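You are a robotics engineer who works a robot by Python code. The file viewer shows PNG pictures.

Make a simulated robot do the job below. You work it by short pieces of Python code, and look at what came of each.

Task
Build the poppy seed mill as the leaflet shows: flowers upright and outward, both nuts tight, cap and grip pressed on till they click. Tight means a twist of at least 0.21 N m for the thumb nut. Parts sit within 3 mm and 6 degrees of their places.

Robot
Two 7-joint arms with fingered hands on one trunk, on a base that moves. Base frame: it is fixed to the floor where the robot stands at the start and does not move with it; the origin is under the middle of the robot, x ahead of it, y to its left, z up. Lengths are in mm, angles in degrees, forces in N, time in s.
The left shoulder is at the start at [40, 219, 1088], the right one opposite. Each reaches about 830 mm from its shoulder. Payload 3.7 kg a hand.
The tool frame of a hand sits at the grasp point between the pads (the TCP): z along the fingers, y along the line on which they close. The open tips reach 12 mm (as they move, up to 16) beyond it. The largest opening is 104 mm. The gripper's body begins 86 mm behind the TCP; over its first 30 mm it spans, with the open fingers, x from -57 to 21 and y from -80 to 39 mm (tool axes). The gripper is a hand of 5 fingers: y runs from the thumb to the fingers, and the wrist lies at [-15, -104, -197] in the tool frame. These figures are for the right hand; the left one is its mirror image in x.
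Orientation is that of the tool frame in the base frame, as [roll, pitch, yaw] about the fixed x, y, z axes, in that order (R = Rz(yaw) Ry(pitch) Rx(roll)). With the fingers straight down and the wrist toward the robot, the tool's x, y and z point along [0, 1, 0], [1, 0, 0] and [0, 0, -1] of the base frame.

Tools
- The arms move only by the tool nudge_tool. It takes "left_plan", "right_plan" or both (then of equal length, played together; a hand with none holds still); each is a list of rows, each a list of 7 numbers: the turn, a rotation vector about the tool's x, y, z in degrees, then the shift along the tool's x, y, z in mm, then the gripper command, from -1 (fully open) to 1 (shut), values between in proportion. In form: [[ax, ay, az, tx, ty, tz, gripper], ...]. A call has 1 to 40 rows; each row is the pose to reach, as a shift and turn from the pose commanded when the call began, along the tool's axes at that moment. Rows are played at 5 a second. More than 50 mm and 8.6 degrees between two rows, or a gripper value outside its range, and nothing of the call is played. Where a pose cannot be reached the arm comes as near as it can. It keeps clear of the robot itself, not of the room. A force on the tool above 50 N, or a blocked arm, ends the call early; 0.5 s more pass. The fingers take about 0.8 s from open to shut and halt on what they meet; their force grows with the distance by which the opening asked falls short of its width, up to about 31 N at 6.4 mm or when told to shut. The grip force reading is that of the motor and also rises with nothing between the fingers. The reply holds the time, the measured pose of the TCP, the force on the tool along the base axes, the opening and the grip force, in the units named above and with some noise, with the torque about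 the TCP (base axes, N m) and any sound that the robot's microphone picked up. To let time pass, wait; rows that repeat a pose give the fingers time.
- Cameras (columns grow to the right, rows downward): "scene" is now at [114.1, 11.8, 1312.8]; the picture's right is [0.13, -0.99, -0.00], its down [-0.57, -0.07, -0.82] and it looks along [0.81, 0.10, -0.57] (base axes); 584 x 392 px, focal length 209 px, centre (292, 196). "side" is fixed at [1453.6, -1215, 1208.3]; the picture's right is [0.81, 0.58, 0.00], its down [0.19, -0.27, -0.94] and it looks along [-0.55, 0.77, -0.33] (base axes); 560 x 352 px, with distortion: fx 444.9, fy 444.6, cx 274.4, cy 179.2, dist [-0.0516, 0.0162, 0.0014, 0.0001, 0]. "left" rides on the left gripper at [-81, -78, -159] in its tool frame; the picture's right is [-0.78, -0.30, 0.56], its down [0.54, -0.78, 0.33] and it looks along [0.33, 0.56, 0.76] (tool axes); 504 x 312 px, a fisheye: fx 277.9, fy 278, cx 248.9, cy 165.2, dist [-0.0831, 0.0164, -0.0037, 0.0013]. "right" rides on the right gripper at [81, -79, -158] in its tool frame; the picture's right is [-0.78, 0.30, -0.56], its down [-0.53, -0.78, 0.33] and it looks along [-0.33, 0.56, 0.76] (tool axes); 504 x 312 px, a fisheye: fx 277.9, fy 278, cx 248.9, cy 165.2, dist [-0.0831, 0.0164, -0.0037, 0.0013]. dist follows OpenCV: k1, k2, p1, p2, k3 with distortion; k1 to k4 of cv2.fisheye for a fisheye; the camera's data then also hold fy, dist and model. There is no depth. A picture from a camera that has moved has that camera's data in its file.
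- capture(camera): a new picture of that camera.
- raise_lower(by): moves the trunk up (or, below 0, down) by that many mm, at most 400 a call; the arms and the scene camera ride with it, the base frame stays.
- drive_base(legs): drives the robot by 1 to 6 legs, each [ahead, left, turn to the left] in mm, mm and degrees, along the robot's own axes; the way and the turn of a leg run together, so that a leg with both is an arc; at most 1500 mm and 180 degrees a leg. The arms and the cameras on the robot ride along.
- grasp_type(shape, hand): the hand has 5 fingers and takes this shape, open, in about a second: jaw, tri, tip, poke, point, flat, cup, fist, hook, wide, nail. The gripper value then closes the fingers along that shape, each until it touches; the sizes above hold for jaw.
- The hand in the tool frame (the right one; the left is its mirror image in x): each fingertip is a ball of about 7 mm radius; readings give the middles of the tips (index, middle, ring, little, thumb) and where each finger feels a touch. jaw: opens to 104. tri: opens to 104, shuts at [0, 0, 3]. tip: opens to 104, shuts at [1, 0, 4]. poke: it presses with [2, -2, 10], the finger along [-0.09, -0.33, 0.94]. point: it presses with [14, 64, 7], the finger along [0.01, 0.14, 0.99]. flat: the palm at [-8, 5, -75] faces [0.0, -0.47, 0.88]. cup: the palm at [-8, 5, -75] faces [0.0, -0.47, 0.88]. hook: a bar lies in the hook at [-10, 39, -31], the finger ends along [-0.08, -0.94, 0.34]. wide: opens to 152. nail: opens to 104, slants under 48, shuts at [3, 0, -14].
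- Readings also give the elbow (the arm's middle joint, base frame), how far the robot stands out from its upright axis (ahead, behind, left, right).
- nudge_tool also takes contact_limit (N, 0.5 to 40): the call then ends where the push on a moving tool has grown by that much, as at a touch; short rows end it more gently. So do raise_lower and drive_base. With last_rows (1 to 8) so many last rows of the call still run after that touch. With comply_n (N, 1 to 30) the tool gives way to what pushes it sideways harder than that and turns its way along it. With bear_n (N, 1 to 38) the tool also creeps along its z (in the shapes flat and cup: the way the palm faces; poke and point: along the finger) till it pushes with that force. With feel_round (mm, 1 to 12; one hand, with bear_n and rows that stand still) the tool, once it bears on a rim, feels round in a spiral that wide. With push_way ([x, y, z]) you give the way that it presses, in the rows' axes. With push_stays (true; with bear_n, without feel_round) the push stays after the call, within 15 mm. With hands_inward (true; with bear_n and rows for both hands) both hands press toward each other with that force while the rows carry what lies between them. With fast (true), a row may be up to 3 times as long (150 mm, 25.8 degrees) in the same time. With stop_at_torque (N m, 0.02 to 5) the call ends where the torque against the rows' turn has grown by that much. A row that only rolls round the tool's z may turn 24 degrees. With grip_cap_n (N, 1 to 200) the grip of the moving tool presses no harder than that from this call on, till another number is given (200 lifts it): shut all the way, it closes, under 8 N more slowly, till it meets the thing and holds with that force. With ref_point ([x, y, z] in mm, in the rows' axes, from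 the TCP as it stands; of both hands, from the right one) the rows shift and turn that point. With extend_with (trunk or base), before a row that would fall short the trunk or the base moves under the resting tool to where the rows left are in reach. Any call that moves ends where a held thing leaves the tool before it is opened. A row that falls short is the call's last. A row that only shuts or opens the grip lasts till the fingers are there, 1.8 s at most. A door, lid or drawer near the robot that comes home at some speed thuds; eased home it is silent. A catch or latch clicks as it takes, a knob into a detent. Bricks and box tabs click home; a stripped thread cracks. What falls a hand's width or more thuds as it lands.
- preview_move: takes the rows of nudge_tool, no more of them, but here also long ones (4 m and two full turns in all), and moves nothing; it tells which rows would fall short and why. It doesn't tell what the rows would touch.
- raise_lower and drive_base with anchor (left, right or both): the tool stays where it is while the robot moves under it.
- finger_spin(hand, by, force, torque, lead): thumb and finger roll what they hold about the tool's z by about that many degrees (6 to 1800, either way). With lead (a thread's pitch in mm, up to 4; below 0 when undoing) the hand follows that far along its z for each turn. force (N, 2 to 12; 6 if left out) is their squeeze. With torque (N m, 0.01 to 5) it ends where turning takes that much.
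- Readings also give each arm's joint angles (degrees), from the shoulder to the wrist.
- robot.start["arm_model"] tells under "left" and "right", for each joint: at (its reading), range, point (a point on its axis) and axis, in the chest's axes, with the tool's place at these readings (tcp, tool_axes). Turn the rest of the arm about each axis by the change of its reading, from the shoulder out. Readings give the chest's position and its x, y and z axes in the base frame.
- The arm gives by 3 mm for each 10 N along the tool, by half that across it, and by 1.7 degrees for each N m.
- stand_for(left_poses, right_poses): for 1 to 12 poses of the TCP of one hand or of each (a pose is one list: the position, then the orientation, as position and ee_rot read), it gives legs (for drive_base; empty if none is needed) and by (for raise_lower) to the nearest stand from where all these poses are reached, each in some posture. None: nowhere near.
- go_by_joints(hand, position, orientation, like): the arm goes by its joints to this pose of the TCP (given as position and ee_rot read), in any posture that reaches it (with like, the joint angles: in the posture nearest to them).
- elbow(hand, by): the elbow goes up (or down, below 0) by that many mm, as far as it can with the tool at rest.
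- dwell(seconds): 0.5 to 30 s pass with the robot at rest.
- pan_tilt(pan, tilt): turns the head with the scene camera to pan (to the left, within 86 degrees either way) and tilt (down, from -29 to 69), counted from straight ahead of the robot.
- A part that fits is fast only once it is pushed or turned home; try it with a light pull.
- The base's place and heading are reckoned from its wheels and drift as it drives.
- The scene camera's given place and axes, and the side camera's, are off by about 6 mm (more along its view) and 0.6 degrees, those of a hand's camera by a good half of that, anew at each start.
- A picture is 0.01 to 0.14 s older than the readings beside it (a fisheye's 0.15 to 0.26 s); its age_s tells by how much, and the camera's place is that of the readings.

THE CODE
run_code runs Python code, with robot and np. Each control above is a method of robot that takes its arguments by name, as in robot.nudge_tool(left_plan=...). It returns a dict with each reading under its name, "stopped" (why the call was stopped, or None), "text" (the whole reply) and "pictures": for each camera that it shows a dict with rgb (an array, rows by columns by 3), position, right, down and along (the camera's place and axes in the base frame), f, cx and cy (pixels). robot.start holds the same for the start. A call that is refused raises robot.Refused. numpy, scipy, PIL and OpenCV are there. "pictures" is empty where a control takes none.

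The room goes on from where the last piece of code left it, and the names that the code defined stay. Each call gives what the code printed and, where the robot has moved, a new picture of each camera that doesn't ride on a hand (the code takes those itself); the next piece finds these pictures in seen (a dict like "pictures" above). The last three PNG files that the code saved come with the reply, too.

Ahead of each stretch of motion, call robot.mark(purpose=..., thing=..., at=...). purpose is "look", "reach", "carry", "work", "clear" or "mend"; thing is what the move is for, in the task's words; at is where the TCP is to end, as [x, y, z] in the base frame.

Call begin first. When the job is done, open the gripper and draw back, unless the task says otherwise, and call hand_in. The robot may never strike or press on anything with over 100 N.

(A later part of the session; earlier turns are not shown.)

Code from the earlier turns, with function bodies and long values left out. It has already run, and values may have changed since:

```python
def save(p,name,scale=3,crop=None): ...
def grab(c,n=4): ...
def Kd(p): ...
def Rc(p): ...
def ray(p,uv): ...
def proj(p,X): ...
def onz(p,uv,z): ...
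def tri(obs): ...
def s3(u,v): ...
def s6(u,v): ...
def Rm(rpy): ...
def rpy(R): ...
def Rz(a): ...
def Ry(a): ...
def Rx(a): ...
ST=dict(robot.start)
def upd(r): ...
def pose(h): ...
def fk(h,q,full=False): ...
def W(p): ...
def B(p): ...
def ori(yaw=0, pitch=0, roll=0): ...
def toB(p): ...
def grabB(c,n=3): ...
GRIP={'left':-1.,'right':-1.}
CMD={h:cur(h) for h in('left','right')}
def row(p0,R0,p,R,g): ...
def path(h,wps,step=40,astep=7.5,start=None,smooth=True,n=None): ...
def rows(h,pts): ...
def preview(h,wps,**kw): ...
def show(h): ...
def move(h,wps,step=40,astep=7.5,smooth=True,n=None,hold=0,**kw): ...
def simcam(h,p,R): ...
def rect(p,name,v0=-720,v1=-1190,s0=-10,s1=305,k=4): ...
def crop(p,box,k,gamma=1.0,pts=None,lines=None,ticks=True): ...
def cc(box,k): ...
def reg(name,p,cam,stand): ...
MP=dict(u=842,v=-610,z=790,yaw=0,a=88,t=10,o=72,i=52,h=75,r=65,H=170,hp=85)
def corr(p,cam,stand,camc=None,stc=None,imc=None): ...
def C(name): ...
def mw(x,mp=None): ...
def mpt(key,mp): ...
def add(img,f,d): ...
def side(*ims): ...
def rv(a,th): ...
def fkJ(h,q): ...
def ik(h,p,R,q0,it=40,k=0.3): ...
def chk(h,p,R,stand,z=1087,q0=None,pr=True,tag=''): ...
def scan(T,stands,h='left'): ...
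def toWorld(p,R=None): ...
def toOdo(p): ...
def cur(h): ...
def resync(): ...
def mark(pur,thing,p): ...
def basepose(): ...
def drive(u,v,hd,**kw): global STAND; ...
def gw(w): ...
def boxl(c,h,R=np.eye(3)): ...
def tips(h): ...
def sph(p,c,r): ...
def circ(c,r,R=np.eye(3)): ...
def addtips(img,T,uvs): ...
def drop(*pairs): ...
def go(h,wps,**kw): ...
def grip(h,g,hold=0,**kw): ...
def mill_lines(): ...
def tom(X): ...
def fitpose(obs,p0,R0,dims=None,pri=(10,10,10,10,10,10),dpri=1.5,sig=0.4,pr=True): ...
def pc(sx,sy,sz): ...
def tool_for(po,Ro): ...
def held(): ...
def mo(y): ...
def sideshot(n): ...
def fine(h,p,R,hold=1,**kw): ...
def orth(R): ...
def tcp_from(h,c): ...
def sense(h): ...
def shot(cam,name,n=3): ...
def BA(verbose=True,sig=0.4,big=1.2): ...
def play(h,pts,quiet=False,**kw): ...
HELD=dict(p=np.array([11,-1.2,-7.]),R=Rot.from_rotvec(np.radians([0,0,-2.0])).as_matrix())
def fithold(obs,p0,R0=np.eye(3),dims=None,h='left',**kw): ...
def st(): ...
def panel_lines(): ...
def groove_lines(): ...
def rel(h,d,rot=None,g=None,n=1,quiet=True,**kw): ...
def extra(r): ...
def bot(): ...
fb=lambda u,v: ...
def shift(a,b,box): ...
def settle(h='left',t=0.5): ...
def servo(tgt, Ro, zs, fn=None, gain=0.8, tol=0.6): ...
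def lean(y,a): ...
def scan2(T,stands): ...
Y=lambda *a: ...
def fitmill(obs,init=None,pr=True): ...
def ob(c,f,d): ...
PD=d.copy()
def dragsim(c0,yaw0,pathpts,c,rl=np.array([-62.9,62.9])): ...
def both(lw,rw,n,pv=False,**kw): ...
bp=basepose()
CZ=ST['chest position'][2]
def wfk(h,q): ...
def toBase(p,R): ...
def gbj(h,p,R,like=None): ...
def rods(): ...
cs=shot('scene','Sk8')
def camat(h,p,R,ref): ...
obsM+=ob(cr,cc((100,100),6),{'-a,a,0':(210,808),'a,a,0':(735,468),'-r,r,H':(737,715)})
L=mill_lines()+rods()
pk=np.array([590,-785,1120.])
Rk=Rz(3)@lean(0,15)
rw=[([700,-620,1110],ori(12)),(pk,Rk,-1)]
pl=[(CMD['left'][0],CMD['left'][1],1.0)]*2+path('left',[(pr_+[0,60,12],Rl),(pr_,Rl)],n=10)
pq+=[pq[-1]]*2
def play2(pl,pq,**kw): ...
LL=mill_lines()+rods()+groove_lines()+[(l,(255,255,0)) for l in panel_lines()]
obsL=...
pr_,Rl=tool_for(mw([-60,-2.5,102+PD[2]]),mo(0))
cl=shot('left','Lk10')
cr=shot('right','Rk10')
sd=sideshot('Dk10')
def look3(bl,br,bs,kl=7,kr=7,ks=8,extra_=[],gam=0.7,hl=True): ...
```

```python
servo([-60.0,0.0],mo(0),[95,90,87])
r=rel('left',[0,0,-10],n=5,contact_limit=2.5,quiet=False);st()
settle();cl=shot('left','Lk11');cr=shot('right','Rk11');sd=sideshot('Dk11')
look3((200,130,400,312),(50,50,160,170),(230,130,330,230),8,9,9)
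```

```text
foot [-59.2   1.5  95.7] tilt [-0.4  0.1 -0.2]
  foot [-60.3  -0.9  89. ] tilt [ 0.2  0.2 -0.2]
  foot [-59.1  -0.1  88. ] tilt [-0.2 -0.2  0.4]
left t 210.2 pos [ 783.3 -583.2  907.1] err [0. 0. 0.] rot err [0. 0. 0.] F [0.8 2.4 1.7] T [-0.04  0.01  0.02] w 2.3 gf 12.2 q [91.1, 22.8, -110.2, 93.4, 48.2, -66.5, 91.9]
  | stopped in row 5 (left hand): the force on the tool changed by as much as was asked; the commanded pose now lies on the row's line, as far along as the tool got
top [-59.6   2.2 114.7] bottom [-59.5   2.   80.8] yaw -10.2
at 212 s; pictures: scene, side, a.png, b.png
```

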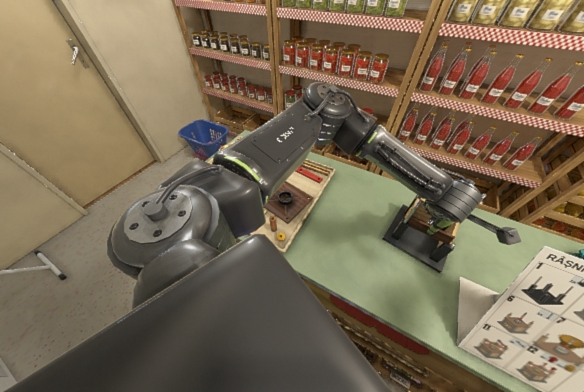

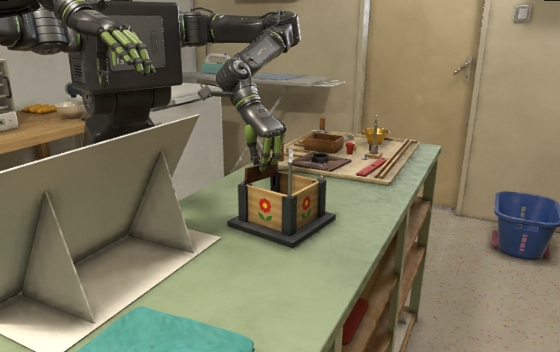

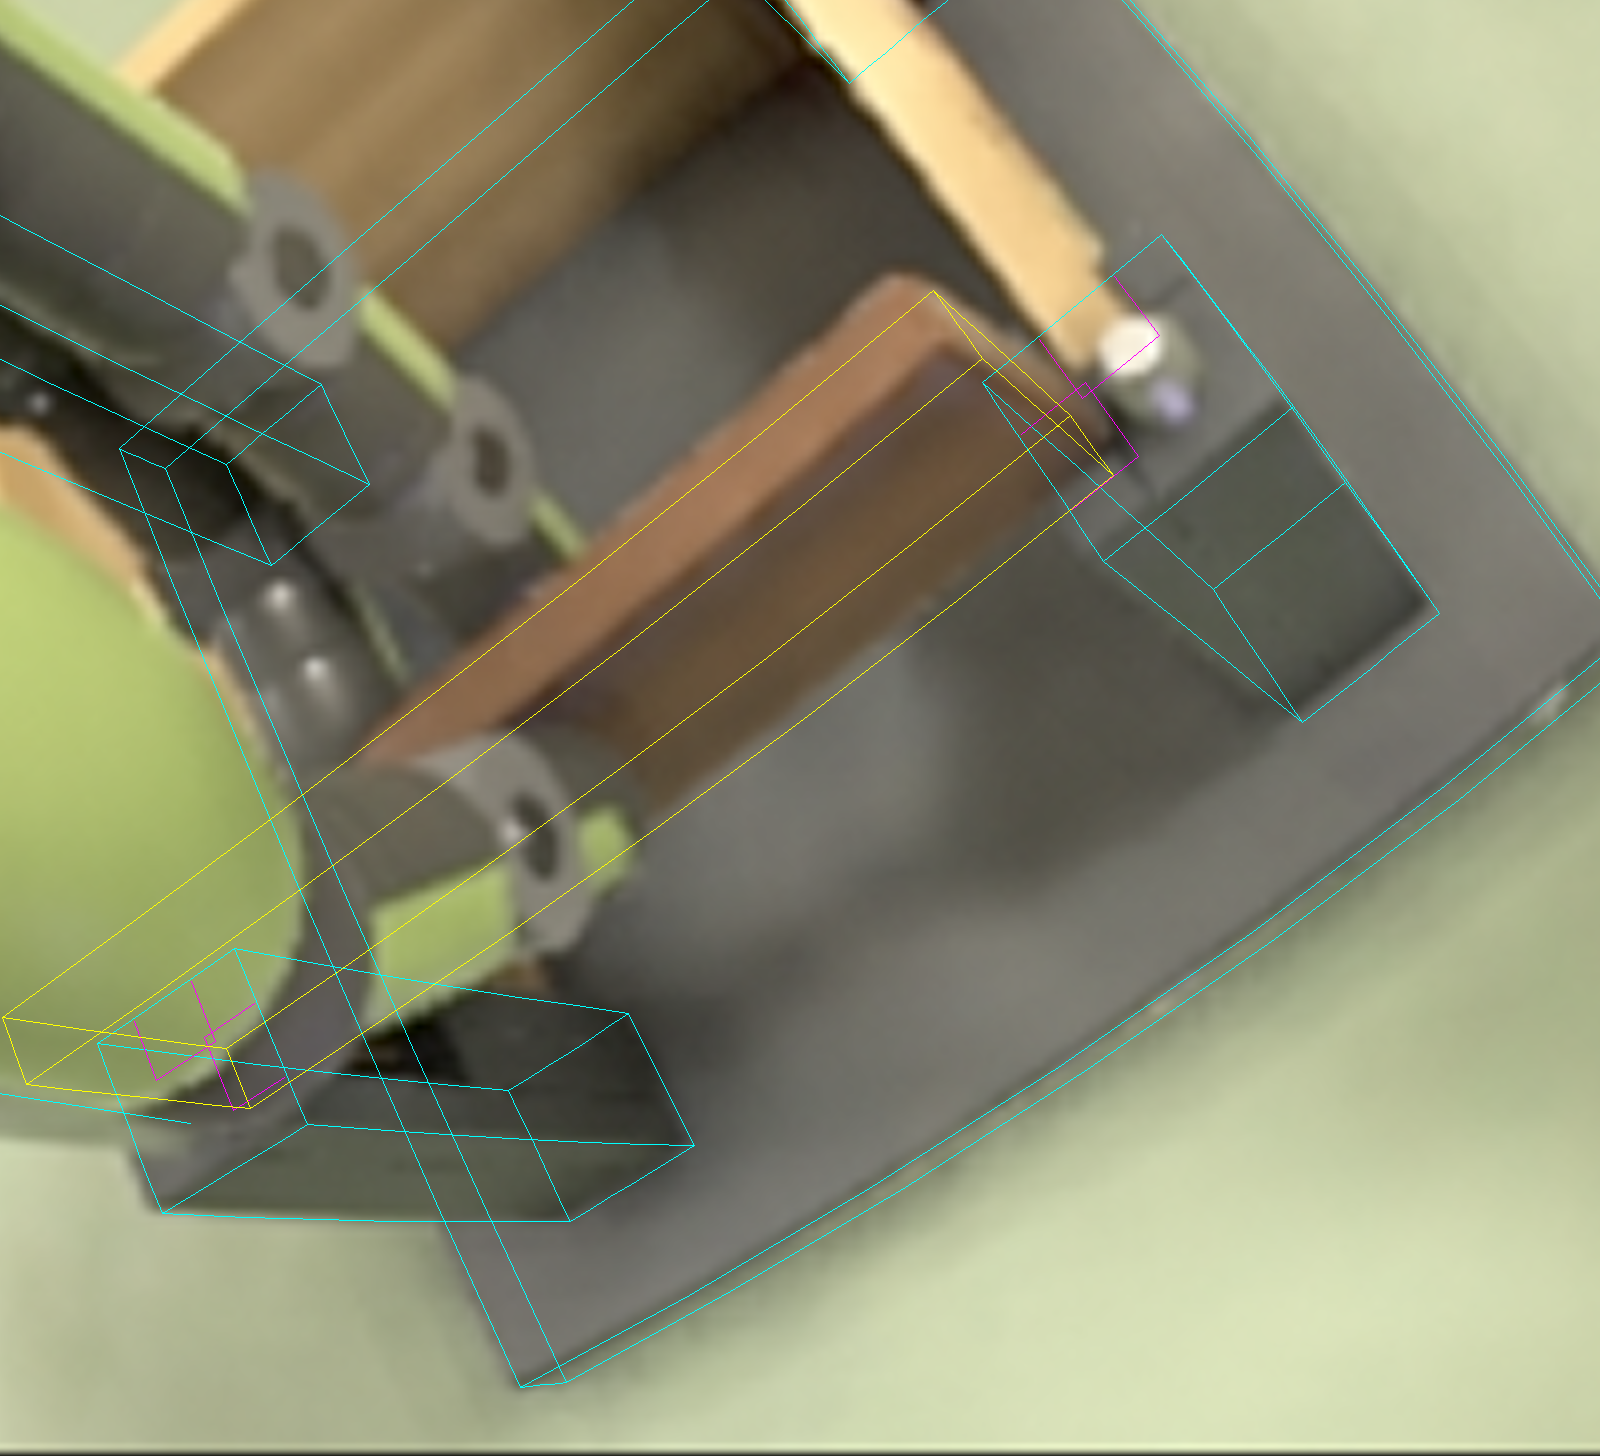

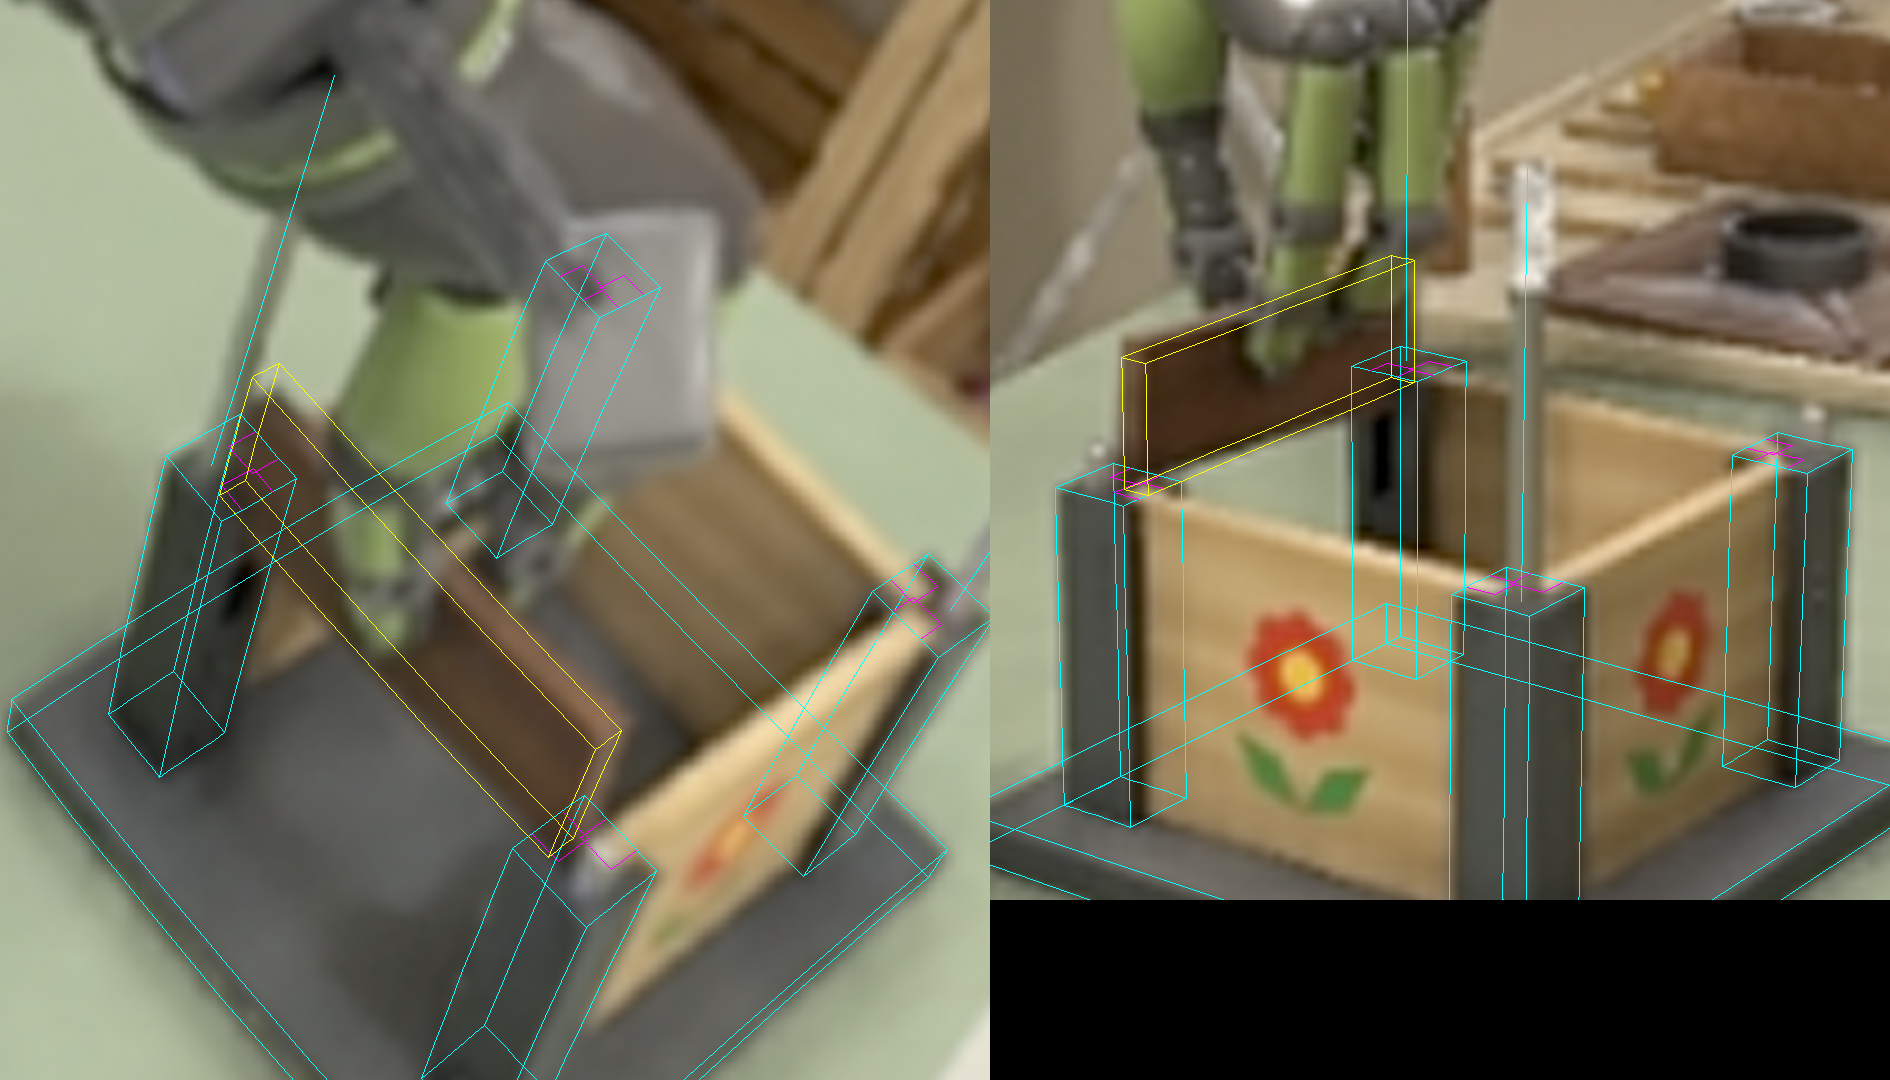

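```python
crop(cl,(290,150,370,220),18,0.6,lines=groove_lines()).save('a.png')
side(crop(cr,(65,80,130,160),14,0.6),crop(sd,(235,150,290,200),18,0.6)).save('b.png')
print(ST['left_fingertips'],ST.get('left_touch'),B(ST['left_mean force']))
```

```text
[[-10.4, 3.2, 4.0], [8.8, 1.1, -1.4], [25.2, -3.7, -65.3], [37.0, -5.4, -70.1], [-5.6, -15.5, 5.0]] [[-10.1, -1.1, 3.6], [4.7, -2.7, 5.3], None, None, [-4.7, -10.0, 4.4]] [1.11284179 2.28770259 1.01      ]
at 212 s; pictures: a.png, b.png
```

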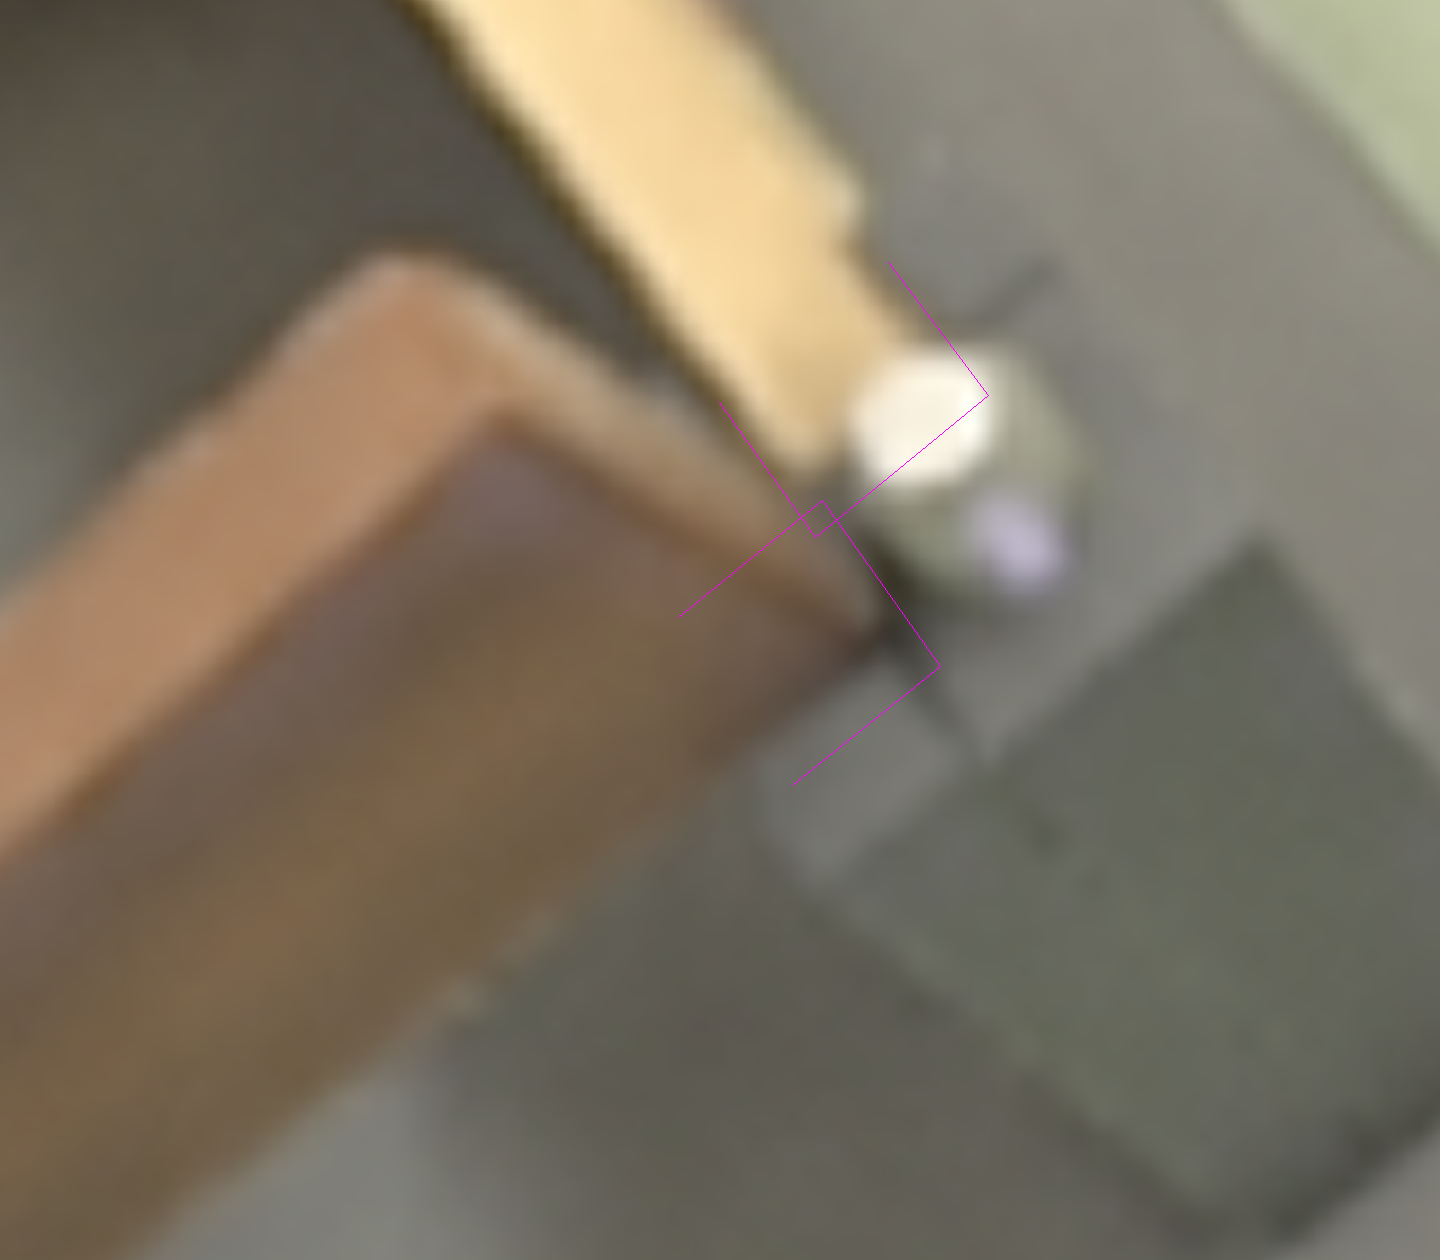

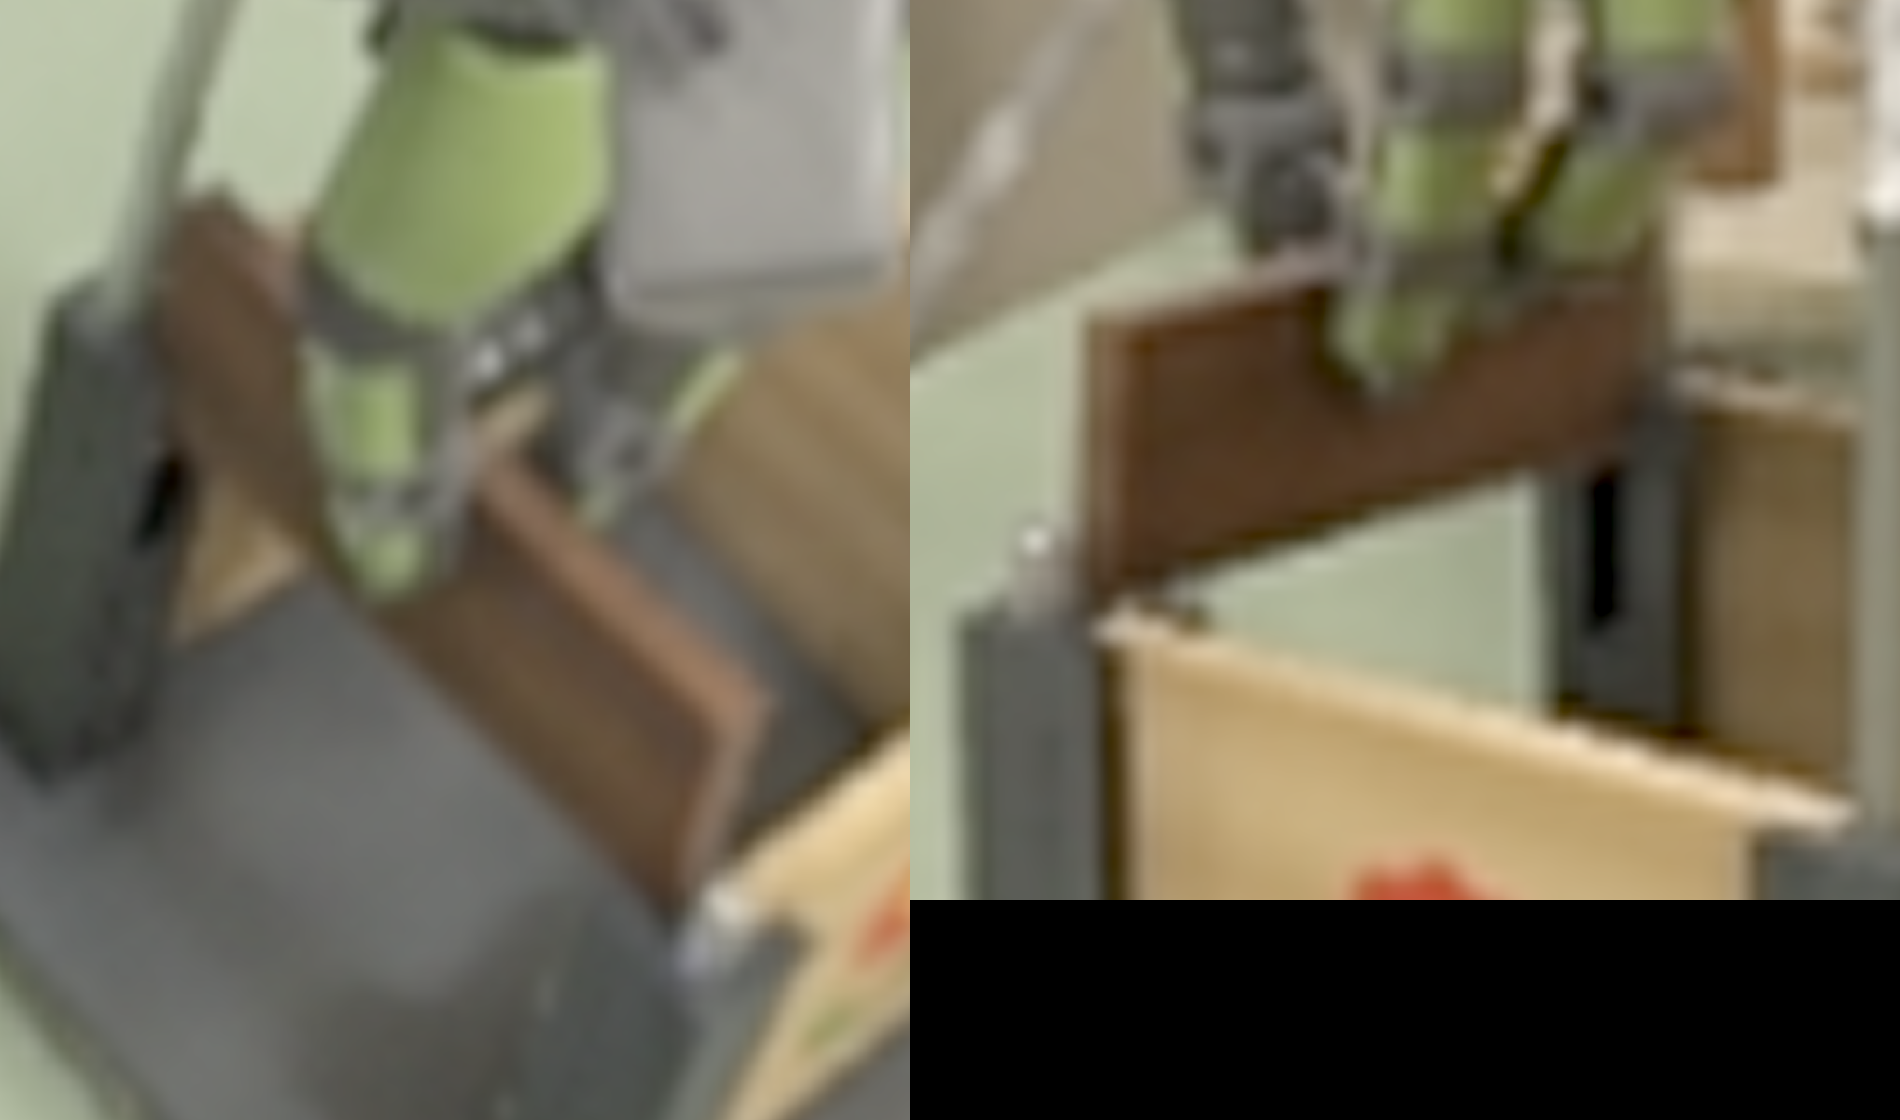

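```python
f=cc((290,150),18);g=cc((65,80),14);hh=cc((235,150),18)
obs=[(cl,pc(-1,1,0),f(405,243)),(cl,pc(-1,-1,0),f(500,405)),(cl,pc(-1,-1,1),f(885,635)),
(cr,pc(1,1,0),g(222,183)),(cr,pc(1,-1,0),g(178,215)),(cr,pc(-1,1,0),g(778,697)),(cr,pc(-1,-1,0),g(730,735)),(cr,pc(-1,-1,1),g(672,935)),
(sd,pc(-1,-1,0),hh(175,318)),(sd,pc(-1,1,0),hh(215,328))]
H0=dict(HELD)
d=fithold(obs,H0['p'],H0['R'],dims=PD,dpri=0.2,pri=(2,20,3,3,1,2))
po,Ro=held()
for sx in(-1,1):
    print(sx,[tom(po+Ro@np.array(pc(sx,sy,sz)(PD))).round(1) for sz in(0,1) for sy in(-1,1)])
# where the groove's corners are in the left picture
for uv_ in[(755,770),(890,660),(820,885),(985,770),(1265,535)]: print(tom(onz(cl,f(*uv_),MP['z']+MP['h'])).round(1))
look3((290,150,370,220),(65,80,130,160),(235,150,290,200),18,14,18)
```

```text
fit [ 0.8 -6.1  0.2  0.4  1.1  1.8] dims [110.7   7.6  34. ] sd [0.6 0.4 0.4 0.2 0.4 0.5 0.2 0.2 0.2] res [ 0.1  0.2  0.9 -0.1  1.  -0.4 -0.3  0.1 -0.1 -0.6 -0.7 -0.7 -0.2 -1.3
 -0.2 -1.9  0.4  0.3  0.9  0.4]
held [-0.3 -5.7 -1.7] [ 2.  -6.8 -7.2]
-1 [array([-62.1, -52.6, 119. ]), array([-54.5, -52.6, 118.9]), array([-62.4, -56.3,  85.3]), array([-54.9, -56.3,  85.2])]
1 [array([-62.6,  57.5, 106.8]), array([-55. ,  57.5, 106.7]), array([-62.9,  53.8,  73.1]), array([-55.4,  53.8,  73. ])]
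[-63.  -48.1  84.7]
[-63.  -55.1  84.7]
[-68.7 -47.7  84.7]
[-69.3 -55.7  84.7]
[-69.1 -70.2  84.7]
at 212 s; pictures: a.png, b.png
```

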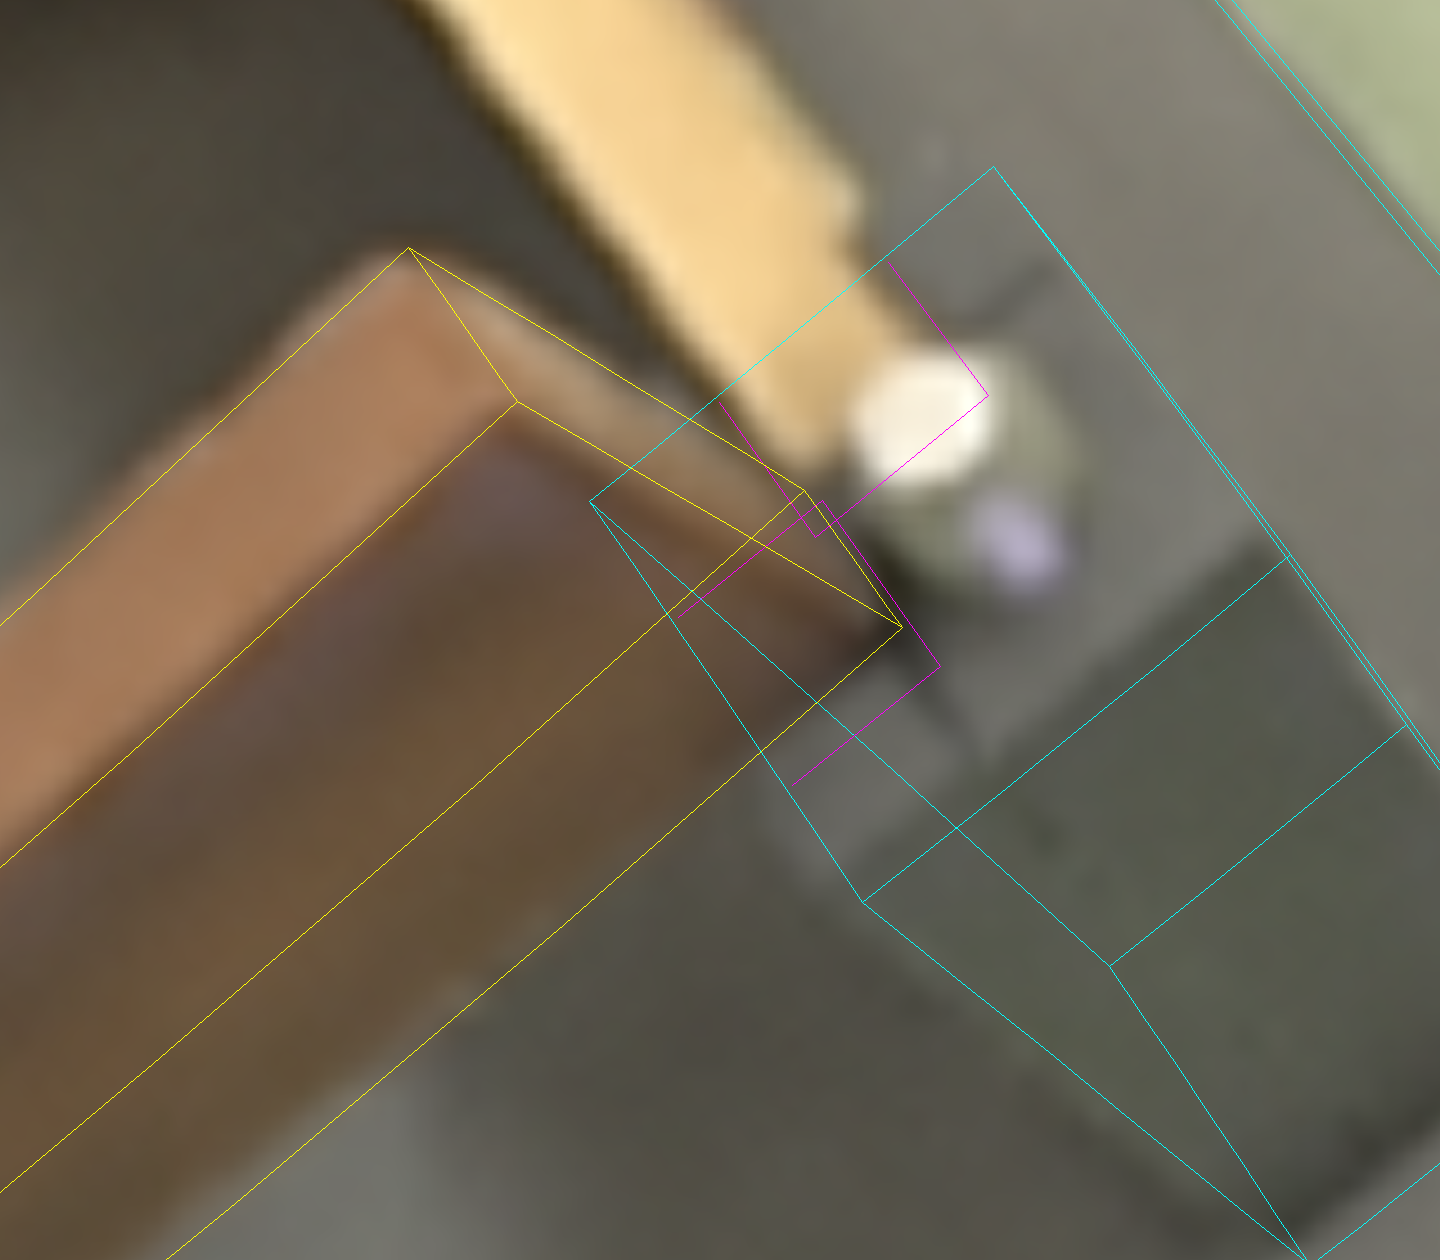

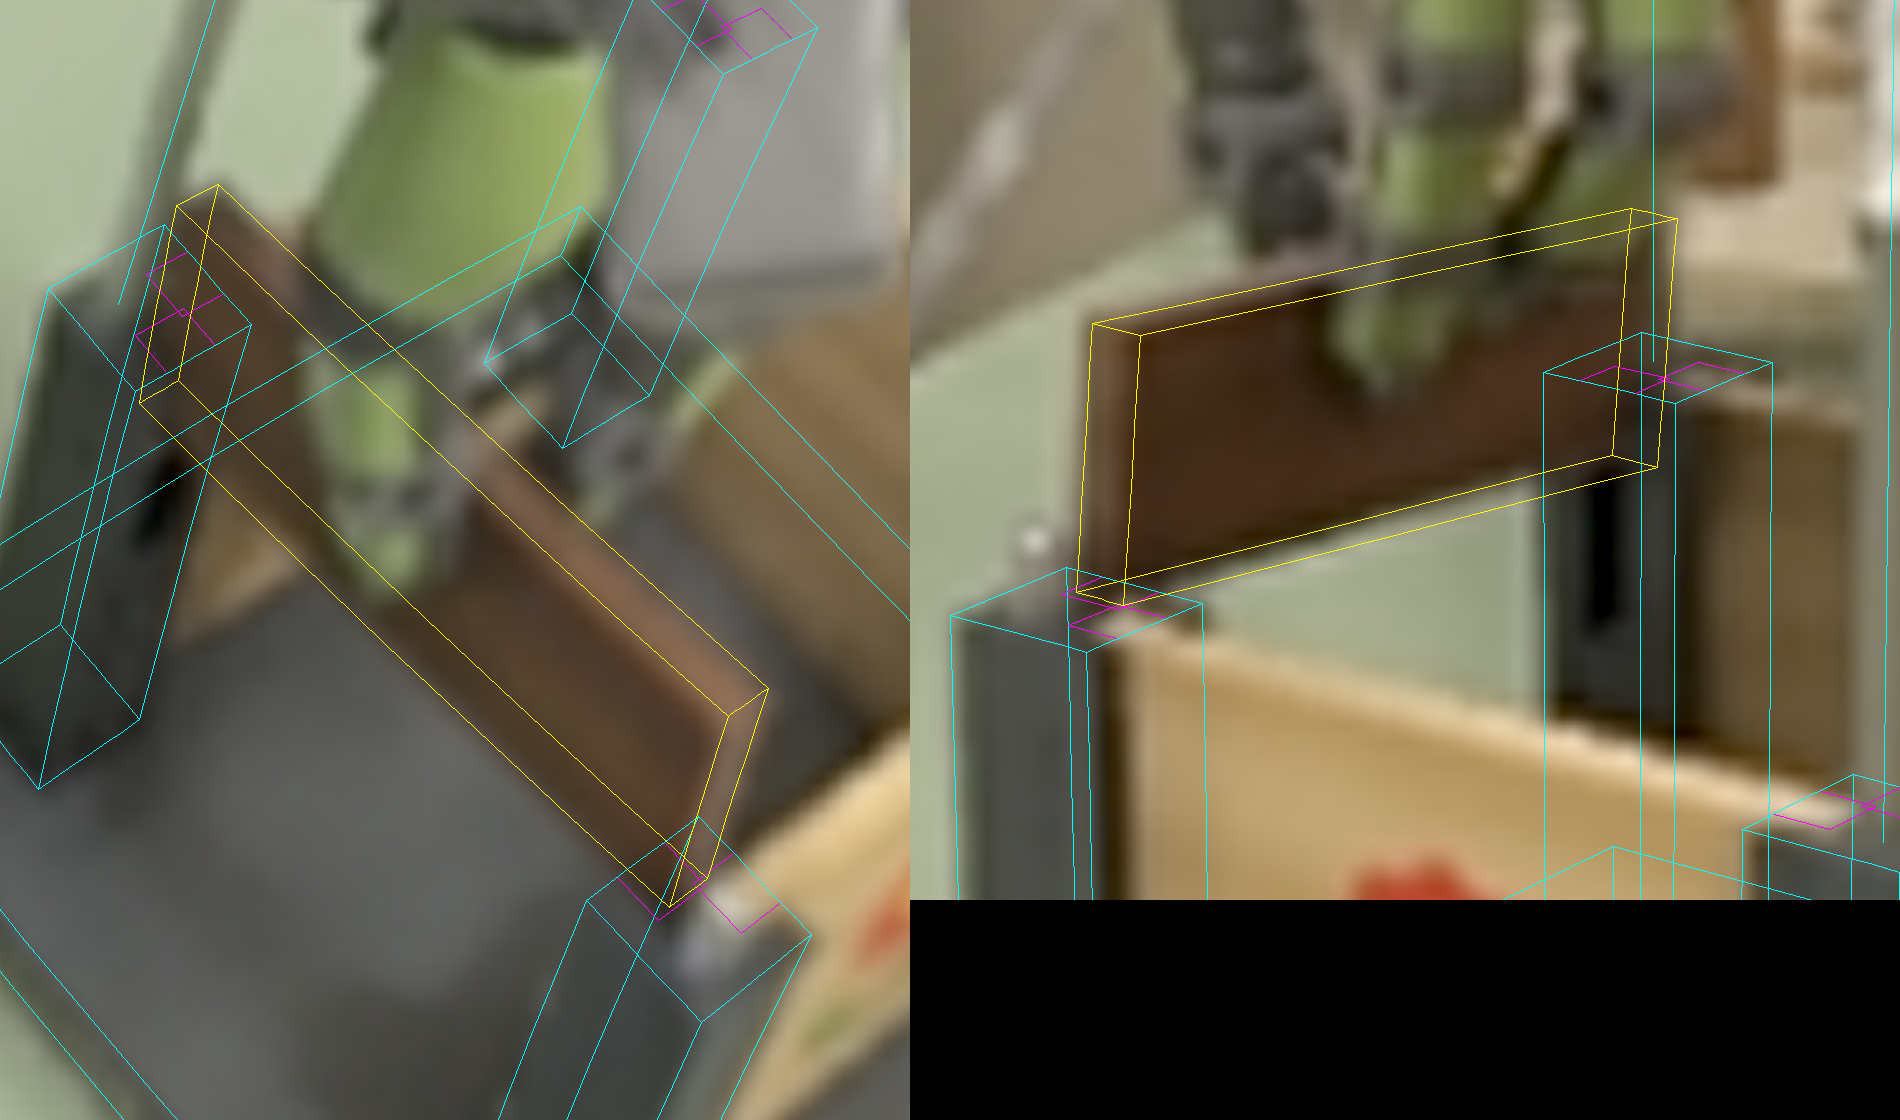

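```python
Q=Rz(MP['yaw'])
r=rel('left',Q@[0.3,2.8,0],n=2,quiet=False);st()
po,Ro=held();piv=po+Ro@[PD[0]/2,0,PD[2]]
Rt=mo(0)@HELD['R'].T;pn=piv-Rt@(HELD['p']+HELD['R']@[PD[0]/2,0,PD[2]])
r=go('left',[(pn,Rt)],n=5,contact_limit=2.5);st()
settle();cl=shot('left','Lk12');cr=shot('right','Rk12');sd=sideshot('Dk12')
look3((200,130,400,312),(50,50,160,170),(230,130,330,230),8,9,9)
```

```text
left t 214.6 pos [ 782.3 -582.3  907.1] err [-1.8 -1.8  0. ] rot err [ 0.1 -0.  -0. ] F [ 1.2 -1.5  0. ] T [-0.03 -0.05 -0.02] w 2.4 gf 12.2 q [91.2, 23.2, -110.2, 93.9, 48.0, -66.5, 92.0]
top [-59.7   3.2 112.9] bottom [-60.1  -0.5  79.2] yaw -10.4
left t 216.2 pos [ 781.5 -586.9  901.2] err [ 0.5 -0.9 -0.2] rot err [0.  0.1 0. ] F [ 0.6 -0.3  0.3] T [-0.04  0.01 -0.02] w 3.5 gf 11.9 q [91.3, 18.5, -111.4, 90.3, 49.5, -70.9, 89.3]
top [-59.6  -1.6 106.9] bottom [-59.7  -1.6  73. ] yaw -10.6
at 218 s; pictures: scene, side, a.png, b.png
```

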